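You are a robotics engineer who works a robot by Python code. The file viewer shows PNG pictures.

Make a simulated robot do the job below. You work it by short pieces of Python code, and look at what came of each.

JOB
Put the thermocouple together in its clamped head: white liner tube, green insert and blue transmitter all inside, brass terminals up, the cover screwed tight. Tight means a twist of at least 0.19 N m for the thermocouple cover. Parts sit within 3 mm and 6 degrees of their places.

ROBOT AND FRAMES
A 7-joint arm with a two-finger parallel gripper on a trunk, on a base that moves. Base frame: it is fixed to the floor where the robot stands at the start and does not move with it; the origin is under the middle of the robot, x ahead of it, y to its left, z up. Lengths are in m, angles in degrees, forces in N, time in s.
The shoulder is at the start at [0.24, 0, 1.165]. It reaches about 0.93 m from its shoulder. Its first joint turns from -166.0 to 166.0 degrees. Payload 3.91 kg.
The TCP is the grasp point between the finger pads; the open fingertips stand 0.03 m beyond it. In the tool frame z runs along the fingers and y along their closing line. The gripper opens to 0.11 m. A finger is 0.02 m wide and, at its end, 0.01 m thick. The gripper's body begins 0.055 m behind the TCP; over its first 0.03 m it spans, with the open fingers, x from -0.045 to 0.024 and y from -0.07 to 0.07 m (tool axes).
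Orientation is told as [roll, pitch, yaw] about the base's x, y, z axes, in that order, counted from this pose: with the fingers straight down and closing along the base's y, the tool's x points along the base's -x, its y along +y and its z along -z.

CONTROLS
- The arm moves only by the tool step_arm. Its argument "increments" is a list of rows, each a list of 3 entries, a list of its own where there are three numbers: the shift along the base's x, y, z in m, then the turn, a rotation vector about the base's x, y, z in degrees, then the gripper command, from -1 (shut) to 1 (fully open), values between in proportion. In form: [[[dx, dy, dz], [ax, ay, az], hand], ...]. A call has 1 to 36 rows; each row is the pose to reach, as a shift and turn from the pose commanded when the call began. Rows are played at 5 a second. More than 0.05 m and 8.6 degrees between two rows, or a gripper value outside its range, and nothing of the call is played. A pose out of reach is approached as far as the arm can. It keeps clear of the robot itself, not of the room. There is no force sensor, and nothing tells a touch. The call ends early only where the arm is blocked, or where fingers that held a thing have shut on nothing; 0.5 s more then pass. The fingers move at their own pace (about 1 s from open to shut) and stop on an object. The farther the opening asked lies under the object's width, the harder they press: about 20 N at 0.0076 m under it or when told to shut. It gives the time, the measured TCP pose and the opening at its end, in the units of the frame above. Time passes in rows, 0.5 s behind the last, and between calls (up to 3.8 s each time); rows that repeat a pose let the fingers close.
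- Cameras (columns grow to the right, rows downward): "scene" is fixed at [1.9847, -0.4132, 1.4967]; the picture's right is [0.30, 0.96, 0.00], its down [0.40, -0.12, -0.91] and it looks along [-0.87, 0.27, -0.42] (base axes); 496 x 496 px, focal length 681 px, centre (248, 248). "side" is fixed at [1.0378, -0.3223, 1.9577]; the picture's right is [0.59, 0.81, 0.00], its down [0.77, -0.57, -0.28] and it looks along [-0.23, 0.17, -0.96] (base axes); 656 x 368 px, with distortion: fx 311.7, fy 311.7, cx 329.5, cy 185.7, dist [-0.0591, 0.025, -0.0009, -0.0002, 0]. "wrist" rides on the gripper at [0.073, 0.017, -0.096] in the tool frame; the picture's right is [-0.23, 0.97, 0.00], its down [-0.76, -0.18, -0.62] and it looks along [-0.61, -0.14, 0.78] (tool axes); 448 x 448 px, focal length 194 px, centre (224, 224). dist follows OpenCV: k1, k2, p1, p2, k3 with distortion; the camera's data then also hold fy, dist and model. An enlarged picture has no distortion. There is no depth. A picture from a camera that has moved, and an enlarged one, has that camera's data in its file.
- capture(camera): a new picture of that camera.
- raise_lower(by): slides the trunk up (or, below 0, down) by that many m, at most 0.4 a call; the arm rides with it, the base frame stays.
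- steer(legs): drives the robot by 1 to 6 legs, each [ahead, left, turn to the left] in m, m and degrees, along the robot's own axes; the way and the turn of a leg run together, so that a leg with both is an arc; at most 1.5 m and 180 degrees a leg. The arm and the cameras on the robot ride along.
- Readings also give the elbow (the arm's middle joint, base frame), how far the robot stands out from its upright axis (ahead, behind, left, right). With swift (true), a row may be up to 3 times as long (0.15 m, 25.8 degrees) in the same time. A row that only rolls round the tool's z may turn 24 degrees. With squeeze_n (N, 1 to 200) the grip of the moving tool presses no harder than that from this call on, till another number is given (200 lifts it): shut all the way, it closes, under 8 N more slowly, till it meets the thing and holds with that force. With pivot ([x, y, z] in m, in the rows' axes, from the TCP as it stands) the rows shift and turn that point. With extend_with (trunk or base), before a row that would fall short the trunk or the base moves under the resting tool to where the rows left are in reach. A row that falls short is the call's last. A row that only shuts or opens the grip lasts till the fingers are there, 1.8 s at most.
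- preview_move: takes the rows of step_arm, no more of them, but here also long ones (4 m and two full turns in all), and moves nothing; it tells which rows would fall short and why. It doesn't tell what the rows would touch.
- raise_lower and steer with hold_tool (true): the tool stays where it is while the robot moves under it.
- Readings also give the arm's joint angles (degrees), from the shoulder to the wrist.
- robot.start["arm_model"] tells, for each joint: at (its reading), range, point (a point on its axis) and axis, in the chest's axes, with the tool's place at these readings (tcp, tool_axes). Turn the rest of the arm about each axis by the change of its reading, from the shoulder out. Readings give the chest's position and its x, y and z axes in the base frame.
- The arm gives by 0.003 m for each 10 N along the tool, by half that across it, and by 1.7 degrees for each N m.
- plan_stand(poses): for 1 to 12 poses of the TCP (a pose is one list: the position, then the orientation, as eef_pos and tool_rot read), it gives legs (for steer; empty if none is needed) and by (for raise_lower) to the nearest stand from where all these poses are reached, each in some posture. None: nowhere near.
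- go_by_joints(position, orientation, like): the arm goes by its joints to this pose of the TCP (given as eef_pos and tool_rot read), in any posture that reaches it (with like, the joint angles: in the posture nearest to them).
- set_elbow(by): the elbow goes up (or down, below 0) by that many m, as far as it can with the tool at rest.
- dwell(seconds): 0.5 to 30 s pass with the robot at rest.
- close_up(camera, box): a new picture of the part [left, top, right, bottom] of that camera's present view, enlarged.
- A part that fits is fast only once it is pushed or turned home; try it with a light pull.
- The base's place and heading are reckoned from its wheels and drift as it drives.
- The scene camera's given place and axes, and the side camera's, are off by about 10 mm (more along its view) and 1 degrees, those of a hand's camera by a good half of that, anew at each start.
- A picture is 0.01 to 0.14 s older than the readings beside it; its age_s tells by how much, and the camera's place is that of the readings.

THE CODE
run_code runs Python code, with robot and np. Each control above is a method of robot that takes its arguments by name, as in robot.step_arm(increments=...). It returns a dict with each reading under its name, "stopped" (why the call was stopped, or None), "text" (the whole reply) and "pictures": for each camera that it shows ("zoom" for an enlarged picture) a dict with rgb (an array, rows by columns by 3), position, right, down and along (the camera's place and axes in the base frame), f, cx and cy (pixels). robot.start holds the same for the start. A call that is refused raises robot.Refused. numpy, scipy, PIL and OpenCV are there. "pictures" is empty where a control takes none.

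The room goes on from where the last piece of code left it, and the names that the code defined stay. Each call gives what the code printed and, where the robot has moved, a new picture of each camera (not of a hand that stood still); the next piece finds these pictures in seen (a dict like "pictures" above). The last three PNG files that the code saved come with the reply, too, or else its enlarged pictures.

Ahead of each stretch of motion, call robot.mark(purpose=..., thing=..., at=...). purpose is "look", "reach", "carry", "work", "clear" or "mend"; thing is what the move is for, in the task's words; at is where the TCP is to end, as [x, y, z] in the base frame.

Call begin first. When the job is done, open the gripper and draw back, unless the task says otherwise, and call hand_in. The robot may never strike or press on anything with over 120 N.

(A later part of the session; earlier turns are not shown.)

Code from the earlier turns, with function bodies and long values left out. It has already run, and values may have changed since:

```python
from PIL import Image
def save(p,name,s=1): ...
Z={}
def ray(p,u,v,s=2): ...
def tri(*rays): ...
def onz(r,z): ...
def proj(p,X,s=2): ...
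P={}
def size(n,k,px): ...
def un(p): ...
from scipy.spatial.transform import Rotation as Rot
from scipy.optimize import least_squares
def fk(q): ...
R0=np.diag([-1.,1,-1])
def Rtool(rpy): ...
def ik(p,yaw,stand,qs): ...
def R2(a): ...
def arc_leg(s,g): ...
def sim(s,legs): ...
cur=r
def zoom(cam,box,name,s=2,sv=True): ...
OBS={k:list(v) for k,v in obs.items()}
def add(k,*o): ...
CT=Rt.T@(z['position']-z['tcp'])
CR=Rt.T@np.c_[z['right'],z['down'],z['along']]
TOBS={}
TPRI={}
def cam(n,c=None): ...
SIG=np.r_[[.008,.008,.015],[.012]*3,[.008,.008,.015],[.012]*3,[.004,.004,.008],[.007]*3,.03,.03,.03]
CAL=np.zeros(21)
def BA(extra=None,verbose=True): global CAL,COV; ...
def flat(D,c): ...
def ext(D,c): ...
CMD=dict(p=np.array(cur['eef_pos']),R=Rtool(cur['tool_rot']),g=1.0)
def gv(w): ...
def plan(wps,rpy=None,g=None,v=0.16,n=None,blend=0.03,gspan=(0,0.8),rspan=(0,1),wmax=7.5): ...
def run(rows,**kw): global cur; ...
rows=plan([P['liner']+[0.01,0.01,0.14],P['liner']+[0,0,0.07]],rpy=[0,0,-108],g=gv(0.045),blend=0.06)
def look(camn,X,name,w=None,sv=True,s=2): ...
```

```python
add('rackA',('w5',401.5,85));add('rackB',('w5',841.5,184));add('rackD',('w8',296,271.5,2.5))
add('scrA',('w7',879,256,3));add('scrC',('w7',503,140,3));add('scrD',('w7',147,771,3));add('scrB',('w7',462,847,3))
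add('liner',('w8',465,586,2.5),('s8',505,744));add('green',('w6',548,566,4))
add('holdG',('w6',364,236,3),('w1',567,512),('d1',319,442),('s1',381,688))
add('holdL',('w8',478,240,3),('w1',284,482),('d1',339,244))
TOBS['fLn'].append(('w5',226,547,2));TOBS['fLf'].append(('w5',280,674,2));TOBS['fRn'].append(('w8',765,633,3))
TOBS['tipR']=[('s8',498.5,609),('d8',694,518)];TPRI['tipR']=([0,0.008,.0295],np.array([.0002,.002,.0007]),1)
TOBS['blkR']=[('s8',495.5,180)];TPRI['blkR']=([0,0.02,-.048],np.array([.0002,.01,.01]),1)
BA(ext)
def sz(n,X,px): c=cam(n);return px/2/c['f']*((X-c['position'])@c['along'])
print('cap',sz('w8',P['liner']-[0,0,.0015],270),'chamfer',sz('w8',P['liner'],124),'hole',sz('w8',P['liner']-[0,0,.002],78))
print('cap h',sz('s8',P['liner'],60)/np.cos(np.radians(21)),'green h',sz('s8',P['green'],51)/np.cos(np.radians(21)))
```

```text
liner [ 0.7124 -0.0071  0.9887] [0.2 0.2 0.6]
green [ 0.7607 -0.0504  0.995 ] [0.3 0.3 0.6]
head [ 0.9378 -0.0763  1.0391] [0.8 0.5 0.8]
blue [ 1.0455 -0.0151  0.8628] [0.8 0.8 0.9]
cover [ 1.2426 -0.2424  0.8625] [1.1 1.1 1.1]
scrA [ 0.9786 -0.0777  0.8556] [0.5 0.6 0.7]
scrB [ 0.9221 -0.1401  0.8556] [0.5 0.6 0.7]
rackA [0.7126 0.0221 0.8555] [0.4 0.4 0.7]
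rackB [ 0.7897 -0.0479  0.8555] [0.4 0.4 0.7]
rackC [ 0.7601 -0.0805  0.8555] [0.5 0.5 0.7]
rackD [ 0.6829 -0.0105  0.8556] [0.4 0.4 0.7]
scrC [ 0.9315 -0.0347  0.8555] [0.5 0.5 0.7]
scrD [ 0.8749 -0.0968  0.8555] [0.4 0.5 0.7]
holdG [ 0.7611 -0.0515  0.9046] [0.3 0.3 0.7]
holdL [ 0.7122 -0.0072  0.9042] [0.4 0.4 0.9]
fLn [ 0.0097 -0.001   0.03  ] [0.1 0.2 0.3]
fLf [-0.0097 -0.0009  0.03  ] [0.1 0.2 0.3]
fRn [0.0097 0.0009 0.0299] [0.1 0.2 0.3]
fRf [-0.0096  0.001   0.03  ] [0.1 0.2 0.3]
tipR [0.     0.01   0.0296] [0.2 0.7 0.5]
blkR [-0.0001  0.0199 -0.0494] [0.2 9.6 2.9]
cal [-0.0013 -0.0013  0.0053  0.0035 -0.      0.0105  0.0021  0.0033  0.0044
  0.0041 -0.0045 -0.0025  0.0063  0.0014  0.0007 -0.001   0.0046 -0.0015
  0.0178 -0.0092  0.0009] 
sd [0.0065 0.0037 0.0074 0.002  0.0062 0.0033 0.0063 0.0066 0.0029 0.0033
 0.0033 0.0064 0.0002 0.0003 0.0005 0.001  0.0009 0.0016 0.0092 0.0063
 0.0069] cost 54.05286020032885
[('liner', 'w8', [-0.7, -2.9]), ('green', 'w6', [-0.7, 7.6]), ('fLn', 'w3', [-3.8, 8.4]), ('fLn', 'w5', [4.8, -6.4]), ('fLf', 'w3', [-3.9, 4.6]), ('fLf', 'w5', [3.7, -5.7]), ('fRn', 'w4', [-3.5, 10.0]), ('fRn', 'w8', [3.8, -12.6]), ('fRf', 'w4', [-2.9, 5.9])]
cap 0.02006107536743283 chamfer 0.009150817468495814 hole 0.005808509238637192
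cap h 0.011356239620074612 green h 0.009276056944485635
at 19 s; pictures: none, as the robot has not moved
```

```python
def raw(n,u,v): z=Z[n];return np.array([(u/2-z['cx'])/z['f'],(v/2-z['cy'])/z['f']])*194.4+224
for k in ['fLn','fRn','fLf','fRf']:
    for o in TOBS[k]: print(k,o[0],raw(*o[:3]),Z[o[0]]['f'],Z[o[0]]['cx'],Z[o[0]]['cy'])
a=raw('w3',468,217);b=raw('w4',198,187)
for c in [raw('w5',226,547),raw('w8',765,633)]: print(c[1]-(a[1]+(b[1]-a[1])*(c[0]-a[0])/(b[0]-a[0])))
A=robot.start['pictures']['wrist']['rgb'];B=seen['wrist']['rgb']
im=((A.astype(float)+B)/2).astype(np.uint8)[130:350,60:400]
Image.fromarray(im).resize((1360,880),Image.LANCZOS).save('ov.png')
zoom('wrist',[135,170,210,245],'w9');zoom('wrist',[220,150,295,225],'w10')
```

```text
fLn w3 [139.1718 198.1682] 1161.2 740.7 262.8
fLn w5 [179.8364 189.5799] 580.6 244.9 376.3
fRn w4 [291.5679 165.6566] 1161.2 -304.6 442.0
fRn w8 [244.0393 175.9859] 1161.2 262.8 603.3
fLf w3 [150.8907 218.5926] 1161.2 740.7 262.8
fLf w5 [188.8767 210.8413] 580.6 244.9 376.3
fRf w4 [291.9027 190.7685] 1161.2 -304.6 442.0
0.08695067802329959
0.1898187425880451
at 19 s; pictures: ov.png, w9.png, w10.png
```

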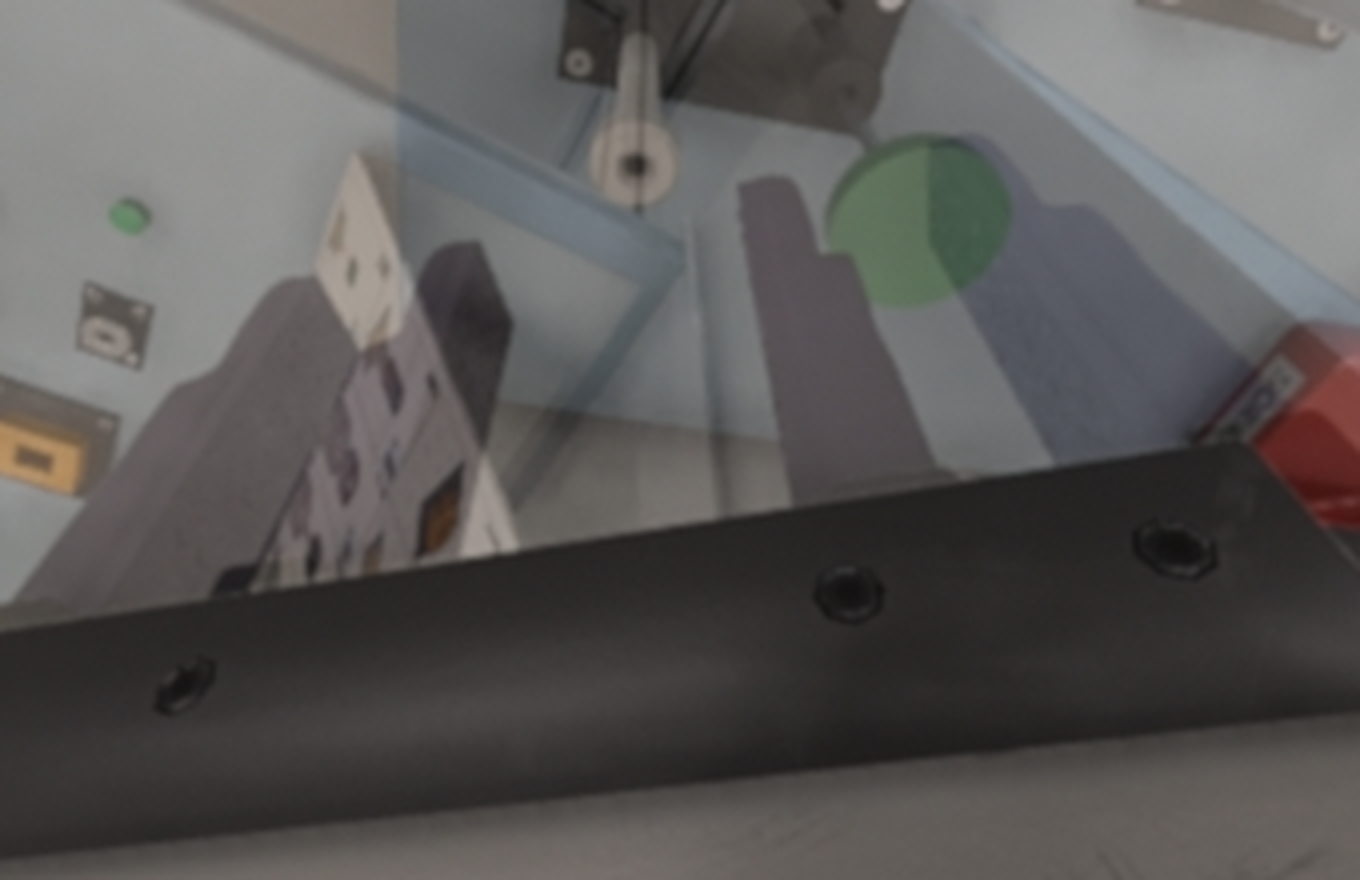

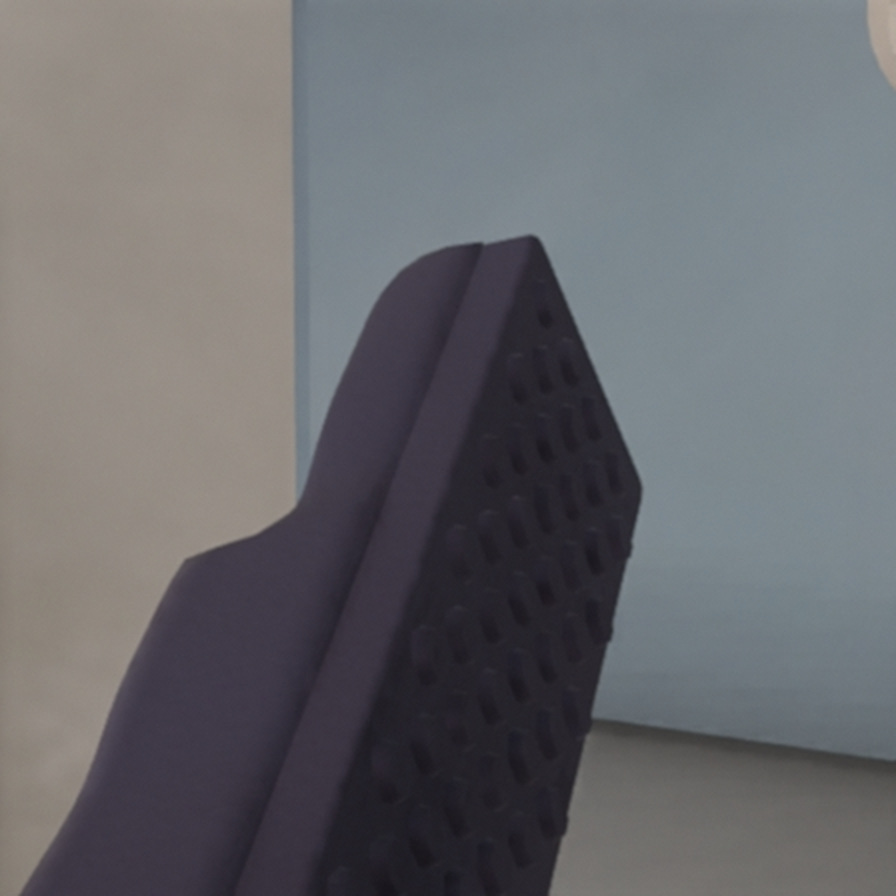

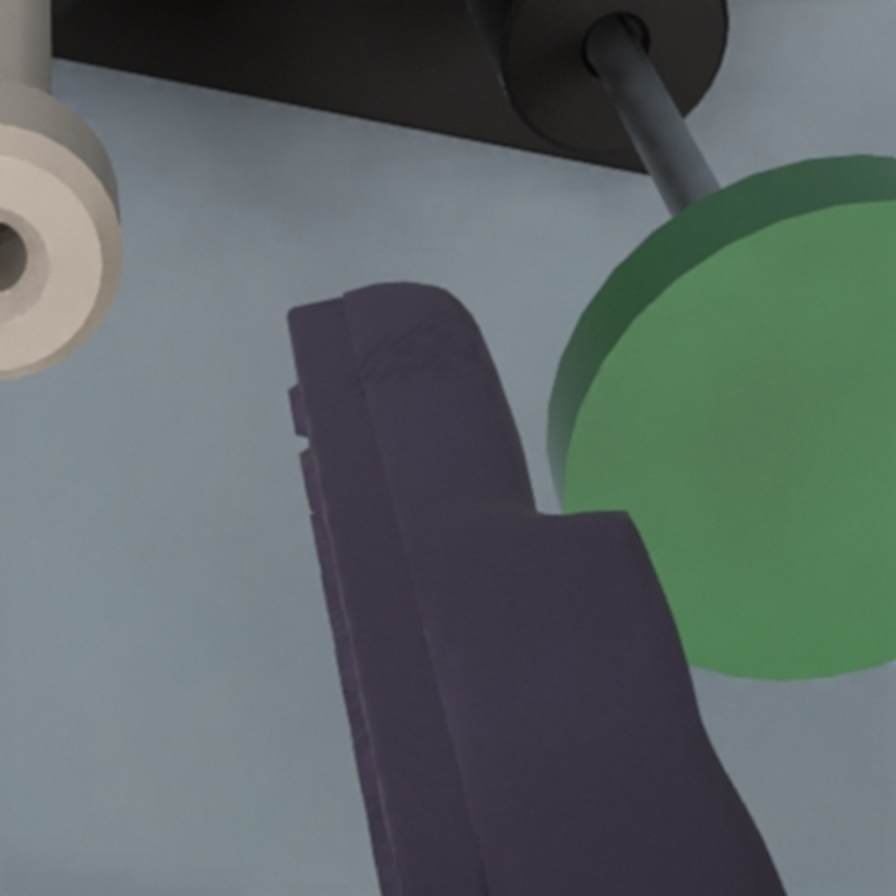

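```python
w0=dict(robot.start['pictures']['wrist'],tcp=np.array(robot.start['eef_pos']),rpy=robot.start['tool_rot'])
for z in [w0,Z['w1'],Z['w4'],Z['w5'],Z['w8'],Z['w10'],dict(cur['pictures']['wrist'],tcp=Z['w5']['tcp'],rpy=Z['w5']['rpy']) if 'wrist' in cur['pictures'] else w0]:
    Rt=Rtool(z['rpy']);print(z['position'],Rt.T@(z['position']-z['tcp']),Rot.from_matrix(Rt.T@np.c_[z['right'],z['down'],z['along']]@CR.T).as_rotvec(degrees=True))
c=robot.capture(camera='wrist');print(c['text'],c.keys())
```

```text
[ 0.3708 -0.2112  1.2959] [ 0.0734  0.016  -0.0979] [ 0.1331 -0.0346 -0.0751]
[0.9625 0.2709 1.2946] [ 0.0725  0.017  -0.0957] [ 0. -0.  0.]
[0.9625 0.2709 1.2946] [ 0.0725  0.017  -0.0957] [ 0. -0.  0.]
[0.7483 0.0566 1.1508] [ 0.0722  0.0167 -0.0966] [ 0.1814 -0.1556  0.0952]
[0.7483 0.0566 1.1508] [ 0.0722  0.0167 -0.0966] [ 0.1814 -0.1556  0.0952]
[0.7483 0.0566 1.1508] [ 0.0722  0.0167 -0.0966] [ 0.1814 -0.1556  0.0952]
[ 0.3708 -0.2112  1.2959] [ 0.0734  0.016  -0.0979] [ 0.1331 -0.0346 -0.0751]
taken dict_keys(['stopped', 'text', 'taken', 'pictures'])
at 19 s; pictures: none, as the robot has not moved
```

```python
CT=np.array([0.0728,0.0168,-0.0963]);CR=Rot.from_rotvec([0.1,-0.06,0.0],degrees=True).as_matrix()@CR
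u_,_,v_=np.linalg.svd(CR);CR=u_@v_
DP={};PRI={}
def pid(z): return tuple(z['tcp']) if 'tcp' in z else None
def prior(k):
    if k not in PRI:
        zs=[z for z in Z.values() if pid(z)==k];z=zs[0];p=z['tcp'].copy();R=Rtool(z['rpy']);ws=[z for z in zs if z['cam']=='wrist']
        if not ws: return p,R
        w=ws[0];R2_=np.c_[w['right'],w['down'],w['along']]@CR.T
        R=Rot.from_rotvec(Rot.from_matrix(R2_@R.T).as_rotvec()/2).as_matrix()@R;p=(p+w['position']-R@CT)/2;PRI[k]=(p,R)
    return PRI[k]
def tool(k,dp=None):
    d=(DP if dp is None else dp).get(k,np.zeros(6));p,R=prior(k);return p+d[:3],Rot.from_rotvec(d[3:]).as_matrix()@R
cam0=cam
def cam(n,c=None,dp=None):
    p=Z[n] if isinstance(n,str) else n
    if p['cam']=='wrist' and 'tcp' in p:
        t,R=tool(pid(p),dp);Rc=R@CR;p=dict(p,position=t+R@CT,right=Rc[:,0],down=Rc[:,1],along=Rc[:,2])
    return cam0(p,c)
def BA(extra=None,show=None):
    global CAL,COV
    ks=[k for k in OBS if len(OBS[k])>1];ts=list(TOBS)
    names=set(o[0] for k in ks for o in OBS[k])|set(o[0] for k in ts for o in TOBS[k])
    ids=list(set(pid(Z[n]) for n in names)-{None});nx=3*(len(ks)+len(ts))
    x0=np.r_[CAL,np.concatenate([tri(*[ray(cam(o[0]),o[1],o[2]) for o in OBS[k]])[0] for k in ks]+[np.array(TPRI[k][0],float) for k in ts]+[DP.get(i,np.zeros(6)) for i in ids])]
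    def f(x,lab=False):
        c=x[:21];X=x[21:21+nx].reshape(-1,3);d=x[21+nx:].reshape(-1,6);dp=dict(zip(ids,d))
        res=[c/SIG,(d/([.0006]*3+[.0014]*3)).ravel()];C={n:cam(n,c,dp) for n in names};T={i:tool(i,dp) for i in ids};L=[]
        for k,p in zip(ks,X):
            for o in OBS[k]:
                e=proj(C[o[0]],p)-o[1:3];res.append(e/(o[3] if len(o)>3 else 1.5));L.append((k,o[0],e))
        for k,p in zip(ts,X[len(ks):]):
            res.append((p-TPRI[k][0])/TPRI[k][1])
            for o in TOBS[k]:
                z=Z[o[0]];t,R=T[pid(z)];w=t+R@(p+np.array([0,TPRI[k][2]*z['gap']/2,0]))
                e=proj(C[o[0]],w)-o[1:3];res.append(e/(o[3] if len(o)>3 else 1.5));L.append((k,o[0],e))
        if extra: res.append(np.atleast_1d(extra(dict(zip(ks+ts,X)),c)))
        return L if lab else np.concatenate(res)
    s=least_squares(f,x0,x_scale=0.001,max_nfev=12);CAL=s.x[:21];COV=np.linalg.inv(s.jac.T@s.jac);sd=np.sqrt(np.diag(COV))
    DP.update(zip(ids,s.x[21+nx:].reshape(-1,6)))
    for i,k in enumerate(ks+ts):
        P[k]=s.x[21+3*i:24+3*i]
        if show is None or k in show: print(k,P[k],(sd[21+3*i:24+3*i]*1000).round(1))
    print('cal',CAL,'cost',s.cost)
    print([(k,n,e.round(1).tolist()) for k,n,e in f(s.x,True) if np.abs(e).max()>3])
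def now():
    t,R=tool(tuple(cur['eef_pos']));print('tool now',t,Rot.from_matrix(R@R0).as_euler('xyz',degrees=True),'minus cmd mm',((t-CMD['p'])*1000).round(1));return t,R
def circ(n,pts,z):
    X=np.array([onz(ray(cam(n),*p),z)[:2] for p in pts]);A=np.c_[2*X,np.ones(len(X))];s=np.linalg.lstsq(A,(X**2).sum(1),rcond=None)[0]
    r=np.sqrt(s[2]+s[0]**2+s[1]**2);c=np.r_[s[:2],z];return c,2*r,proj(cam(n),c),np.std(np.linalg.norm(X-s[:2],axis=1))
g=circ('w6',[(600,366),(776,520),(505,766),(322,608),(450,405),(700,392),(712,680)],P['green'][2]);print(g)
OBS['green'][-1]=('w6',*g[2],4)
TOBS['fLn'][-1]=('w9',538,233,3);TOBS['fLf'][-1]=('w9',643,488,3)
BA(ext);t,R=now();print('liner in tool',R.T@(P['liner']-t),'holder',R.T@(P['holdL']-t))
```

```text
(array([ 0.7608, -0.0506,  0.995 ]), np.float64(0.04027986317179113), array([546.502 , 581.0039]), np.float64(0.00020537989559035112))
liner [ 0.7128 -0.0073  0.9887] [0.6 0.6 0.8]
green [ 0.7606 -0.0508  0.9952] [0.6 0.7 0.8]
head [ 0.9373 -0.0765  1.0393] [1.  0.9 0.9]
blue [ 1.0457 -0.0153  0.8635] [1.1 1.1 1.3]
cover [ 1.2426 -0.2426  0.8632] [1.6 1.8 1.5]
scrA [ 0.9789 -0.0778  0.856 ] [0.9 1.1 1.2]
scrB [ 0.9224 -0.1401  0.856 ] [0.9 1.1 1.2]
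rackA [0.7134 0.0218 0.856 ] [0.8 0.8 1.2]
rackB [ 0.7903 -0.048   0.856 ] [0.7 0.9 1.2]
rackC [ 0.7608 -0.0805  0.856 ] [0.8 1.  1.2]
rackD [ 0.6839 -0.0107  0.856 ] [0.9 0.9 1.2]
scrC [ 0.9317 -0.0348  0.8559] [0.8 0.9 1.2]
scrD [ 0.8753 -0.0969  0.856 ] [0.8 1.  1.2]
holdG [ 0.7616 -0.0516  0.9048] [0.7 0.8 1. ]
holdL [ 0.7128 -0.0073  0.9044] [0.7 0.8 1.2]
fLn [ 0.0097 -0.0008  0.03  ] [0.1 0.2 0.3]
fLf [-0.0097 -0.0008  0.0299] [0.1 0.2 0.3]
fRn [0.0097 0.0008 0.03  ] [0.1 0.2 0.3]
fRf [-0.0097  0.0007  0.03  ] [0.1 0.2 0.3]
tipR [0.0001 0.0104 0.0297] [0.2 0.7 0.5]
blkR [-0.0001  0.0202 -0.0493] [0.2 9.6 2.9]
cal [-0.0007 -0.0019  0.0023  0.0021  0.0009  0.0089  0.0011  0.0028  0.0049
  0.0013 -0.0008 -0.0029  0.0061  0.0014  0.0018 -0.0007  0.0066 -0.0001
  0.0143 -0.0103  0.0005] cost 13.052423837397253
[]
tool now [ 0.7097 -0.0074  1.0546] [  -0.0291   -0.1625 -108.0747] minus cmd mm [-0.4  1.4 -0.5]
liner in tool [0.0012 0.003  0.0658] holder [0.0014 0.003  0.1502]
at 19 s; pictures: none, as the robot has not moved
```

```python
print('head floor',tri(ray(cam('d2'),573,271),(P['head'],np.array([0,0,1.]))))
OFF=t-CMD['p']
tg=P['liner']+[0,0,0.021]
rows=plan([tg+[0,0,0.025]-OFF,tg-OFF],g=gv(0.032),n=6,blend=0.012)
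rows+=[[rows[-1][0],rows[-1][1],-1.0]]
run(rows,squeeze_n=20)
look('wrist',P['liner'],'w11');look('scene',P['liner']+[0,0,.01],'s9');look('wrist',P['holdL']+[.025,-.02,0],'w12',w=150)
```

```text
head floor (array([ 0.9374, -0.0765,  0.9987]), [8.667370568387868e-05, 8.667370568387255e-05])
clock: 21.0
eef_pos: [0.7122, -0.0065, 1.0089]
tool_rot: [0.0, -0.1, -108.0]
finger_gap: 0.0175
joint angles: [-5.0, 95.4, 89.0, 80.9, 84.9, 91.8, 101.3]
elbow: [1.0752, -0.0143, 1.1997]
joints allow a turn about the tool's z of: [70.0, -280.0]
trunk travel left (down, up): [-0.68, 0.002]
robot x, y, heading: [1.2947, 0.543, -110.9]
stands out: [0.767, 0.34, 0.34, 0.402]
chest position: [1.2407, 0.4122, 1.166]
chest axes: [[-0.3556, -0.9346, 0.0], [0.9346, -0.3556, 0.0], [0.0, 0.0, 1.0]]
stopped None cmd [ 0.7133 -0.0086  1.0103] [  -0.0004    0.0001 -108.    ] err mm [-1.1  2.1 -1.4]
at 21 s; pictures: scene, wrist, side, w11.png, s9.png, w12.png
```

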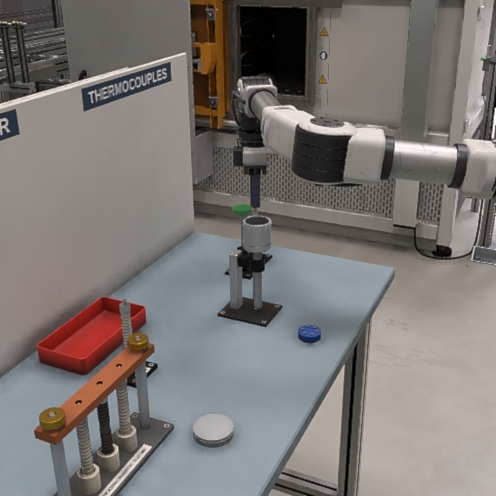

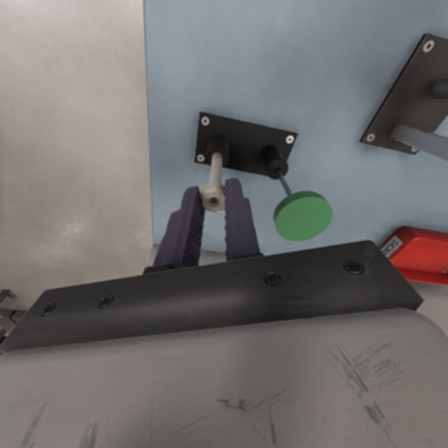

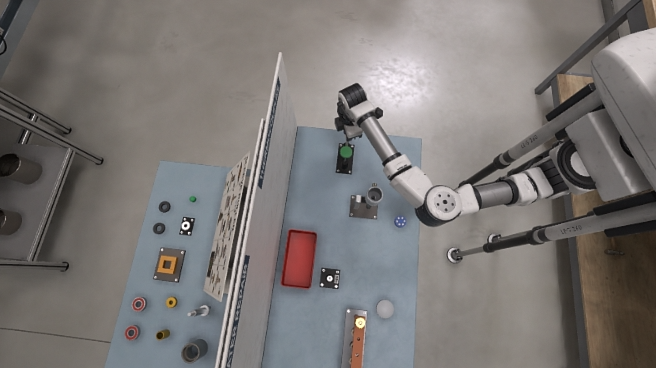

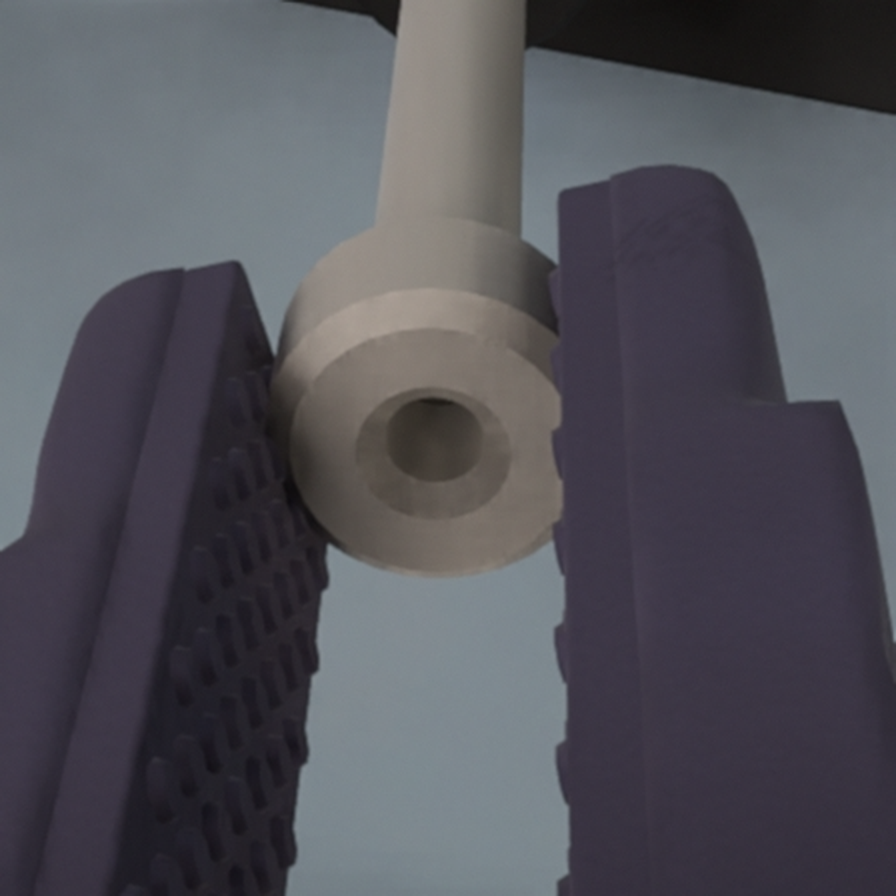

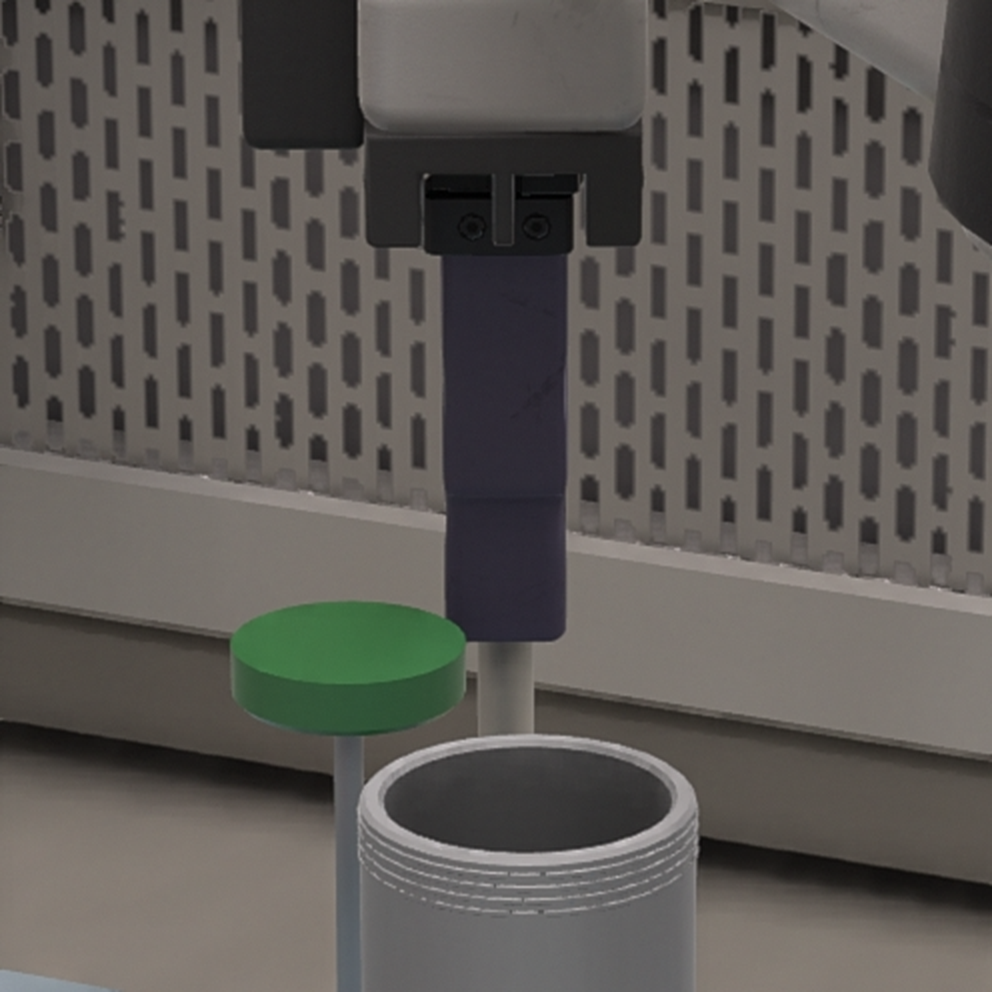

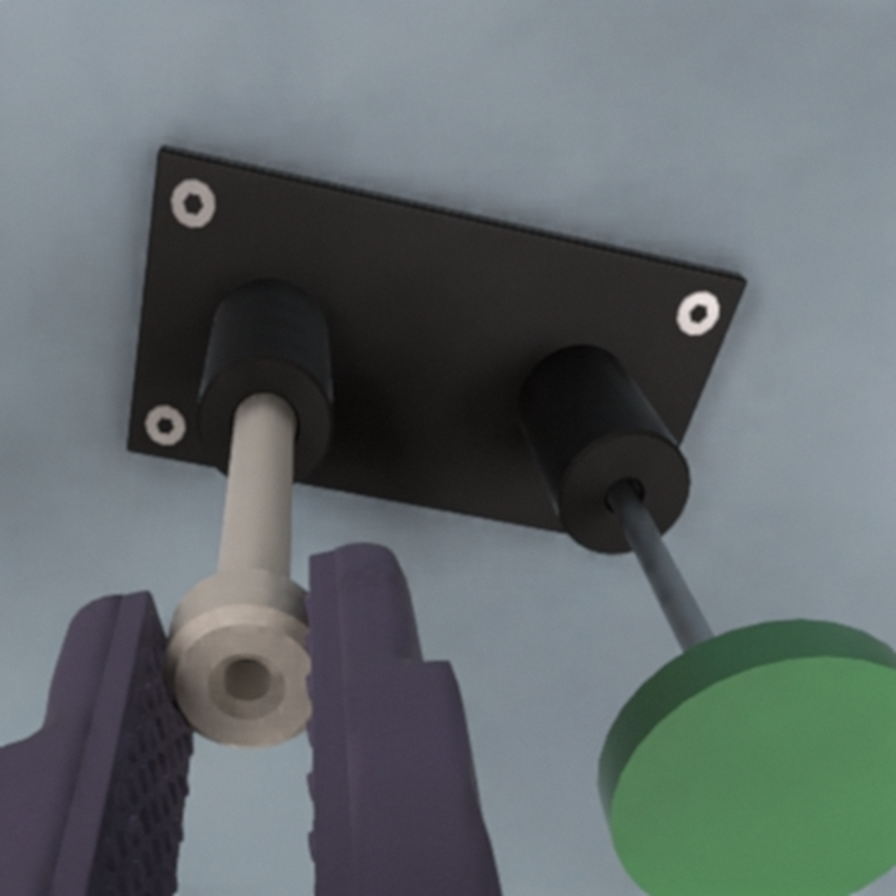

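```python
add('rackA',('w12',193,203.5));add('rackB',('w12',698.5,313.5));add('rackD',('w12',165.5,425.5));add('holdG',('w12',625,496,2))
TOBS['tipR'].append(('s9',506.5,641));TOBS['blkR'].append(('s9',504.5,227))
TOBS['fLn'].append(('w11',238,259,3));TOBS['fRn'].append(('w11',557,191,3))
p0=CMD['p'].copy();tg=np.r_[P['head'][:2],1.212]-OFF
rows=plan([[p0[0],p0[1],1.218],tg],blend=0.05,n=20)
pv=robot.preview_move(increments=rows)['text'];print(pv)
assert 'every row' in pv
robot.mark(purpose='carry',thing='white liner tube',at=[0.937,-0.077,1.071])
run(rows)
look('wrist',P['head'],'w13');look('scene',P['head']+[0,0,.05],'s10');look('side',P['head'],'d10')
```

```text
every row is in reach
clock: 25.3
eef_pos: [0.9366, -0.0797, 1.2128]
tool_rot: [0.0, -0.1, -108.0]
finger_gap: 0.0175
joint angles: [-38.0, 109.7, 70.0, 94.4, 67.9, 107.1, 114.0]
elbow: [1.2741, -0.0111, 1.3019]
joints allow a turn about the tool's z of: [60.0, -290.0]
trunk travel left (down, up): [-0.68, 0.002]
robot x, y, heading: [1.2947, 0.543, -110.9]
stands out: [0.755, 0.34, 0.34, 0.34]
chest position: [1.2414, 0.4127, 1.1659]
chest axes: [[-0.3556, -0.9346, -0.0001], [0.9346, -0.3556, 0.0], [0.0, -0.0001, 1.0]]
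stopped None cmd [ 0.9377 -0.0779  1.2126] [  -0.0004    0.0001 -108.    ] err mm [-1.1 -1.8  0.2]
at 25 s; pictures: scene, wrist, side, w13.png, s10.png, d10.png
```

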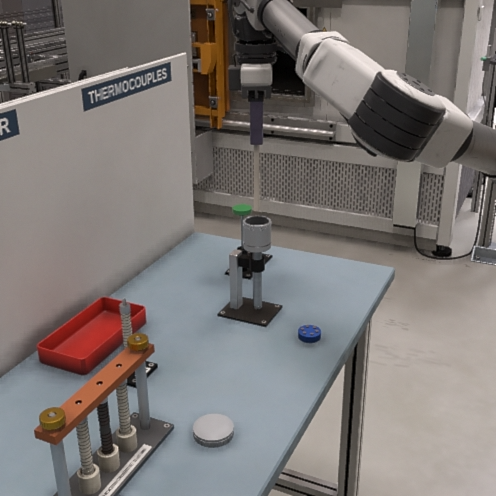

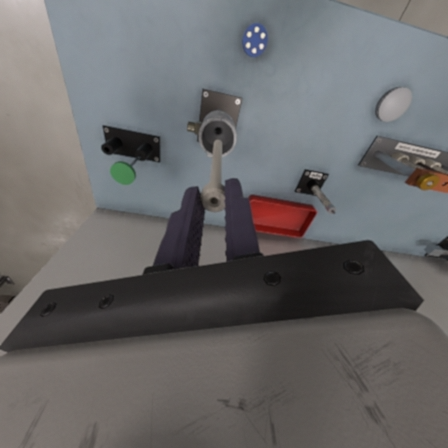

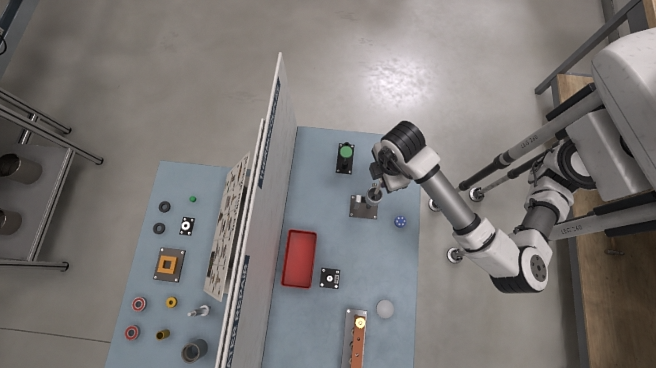

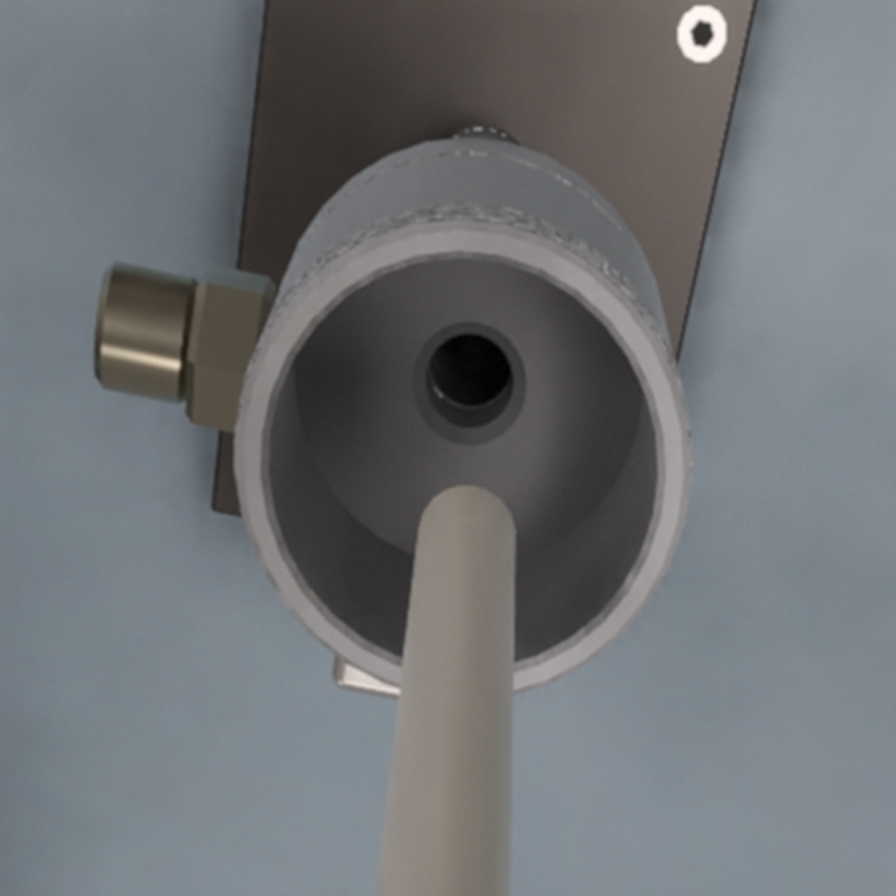

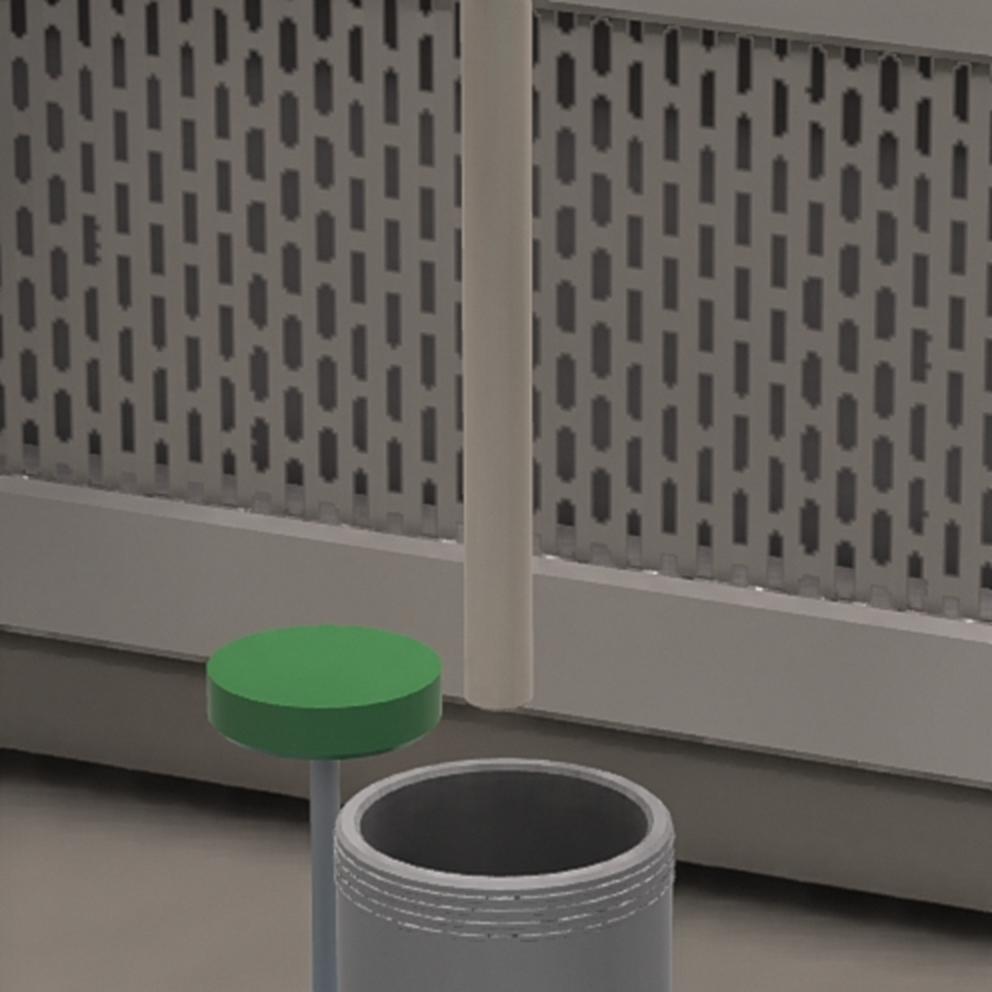

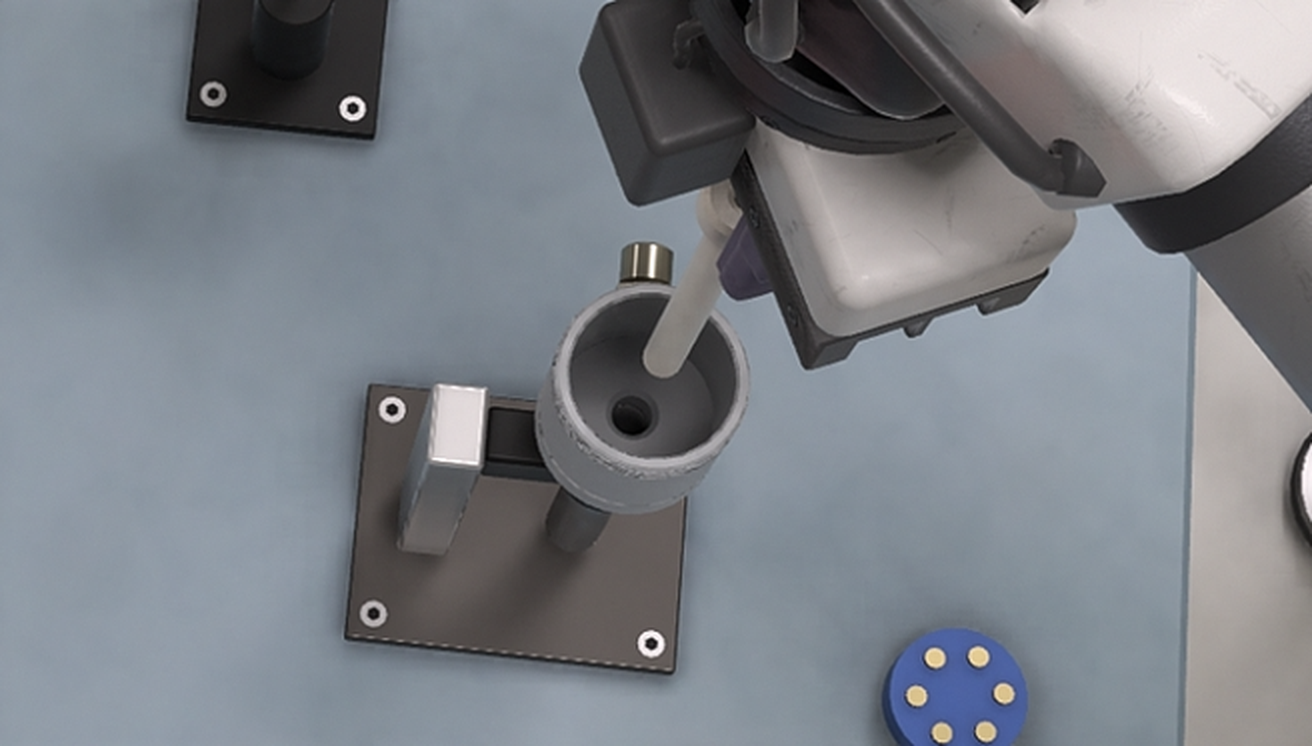

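```python
look('wrist',P['blue'],'w14');look('wrist',P['cover'],'w15');look('wrist',P['holdG'],'w16')
```

```text
at 25 s; pictures: w14.png, w15.png, w16.png
```

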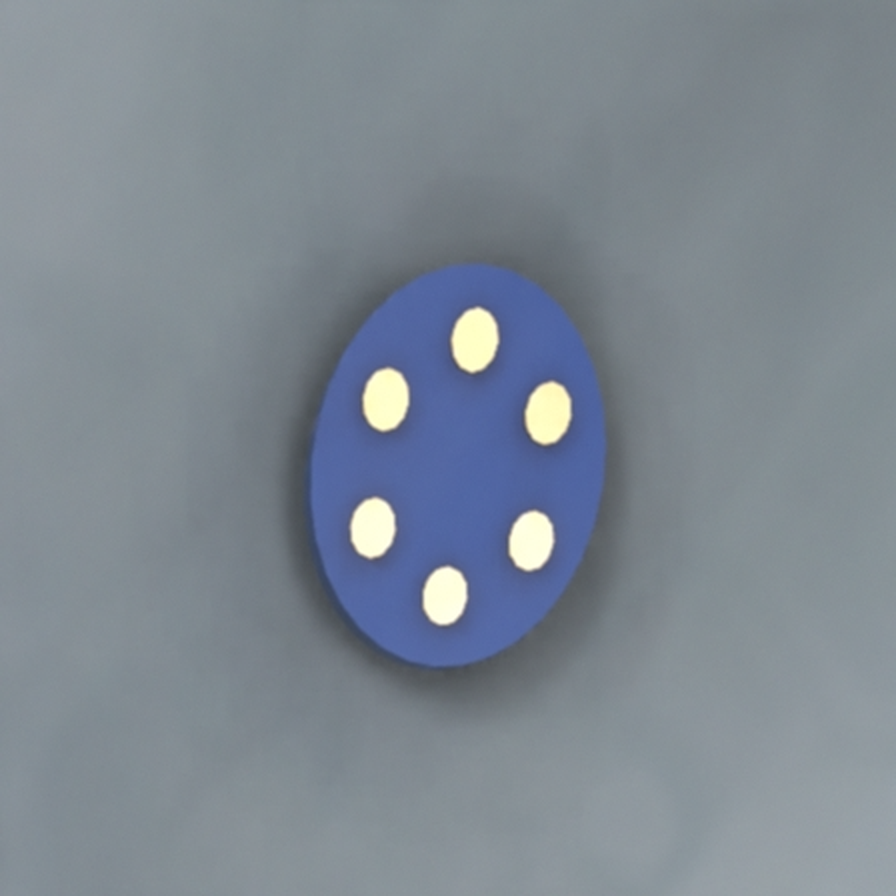

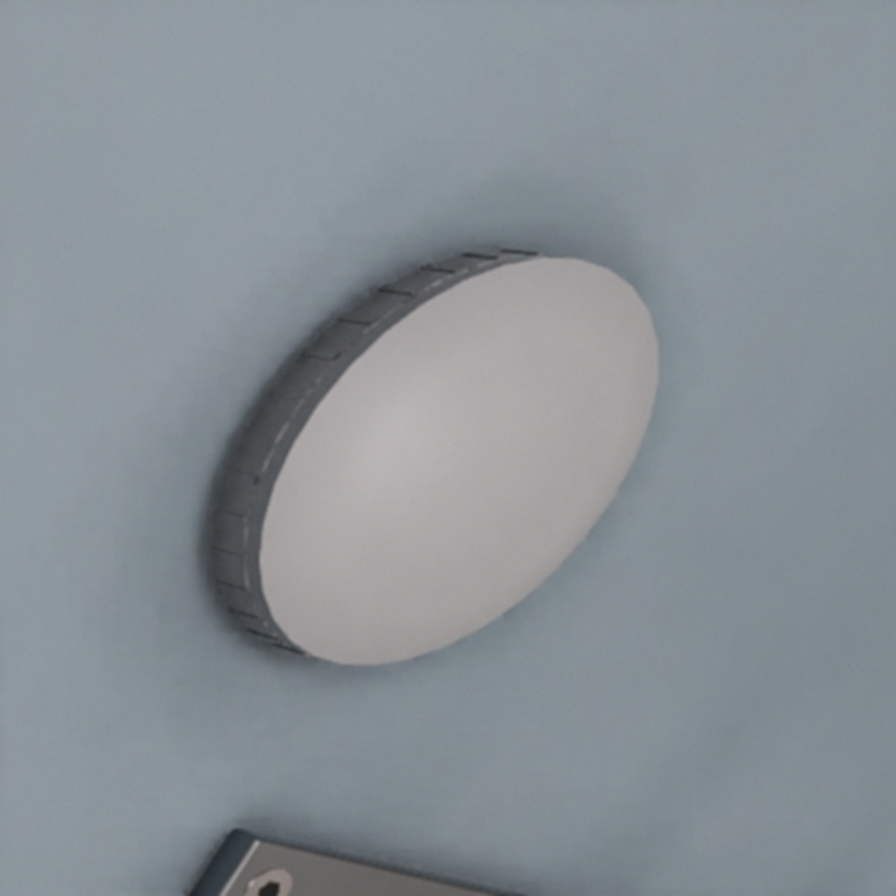

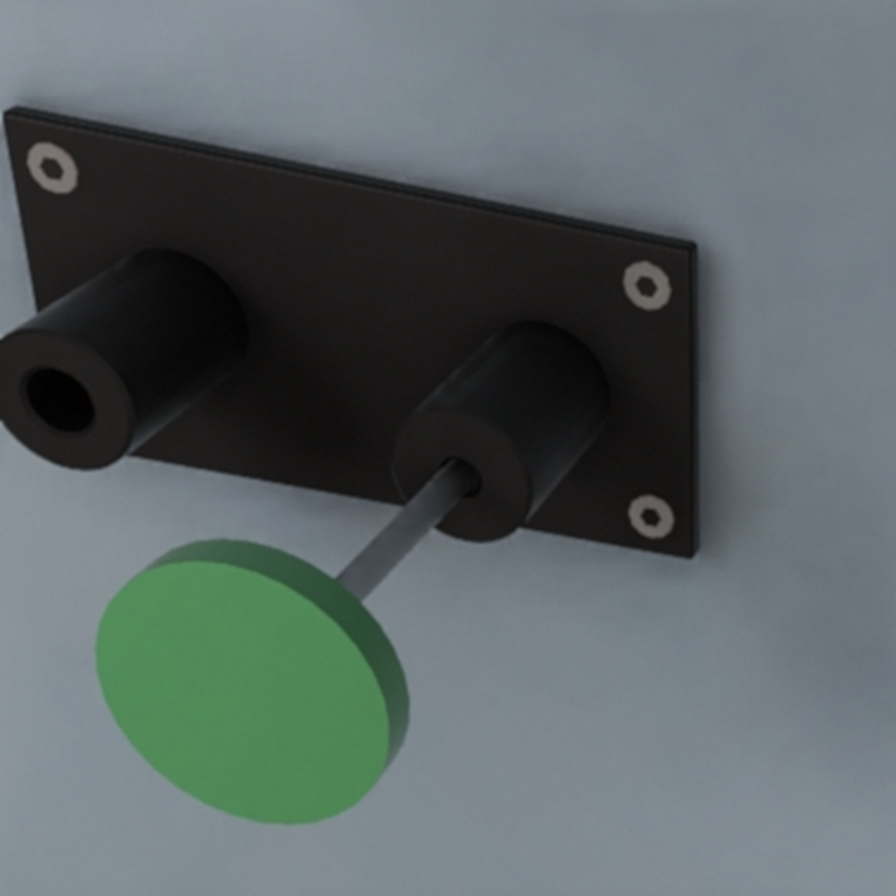

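```python
look('wrist',CMD['p']-[0,0,.02],'w17');look('scene',CMD['p']+[0,0,.005],'s11')
```

```text
at 25 s; pictures: w17.png, s11.png
```

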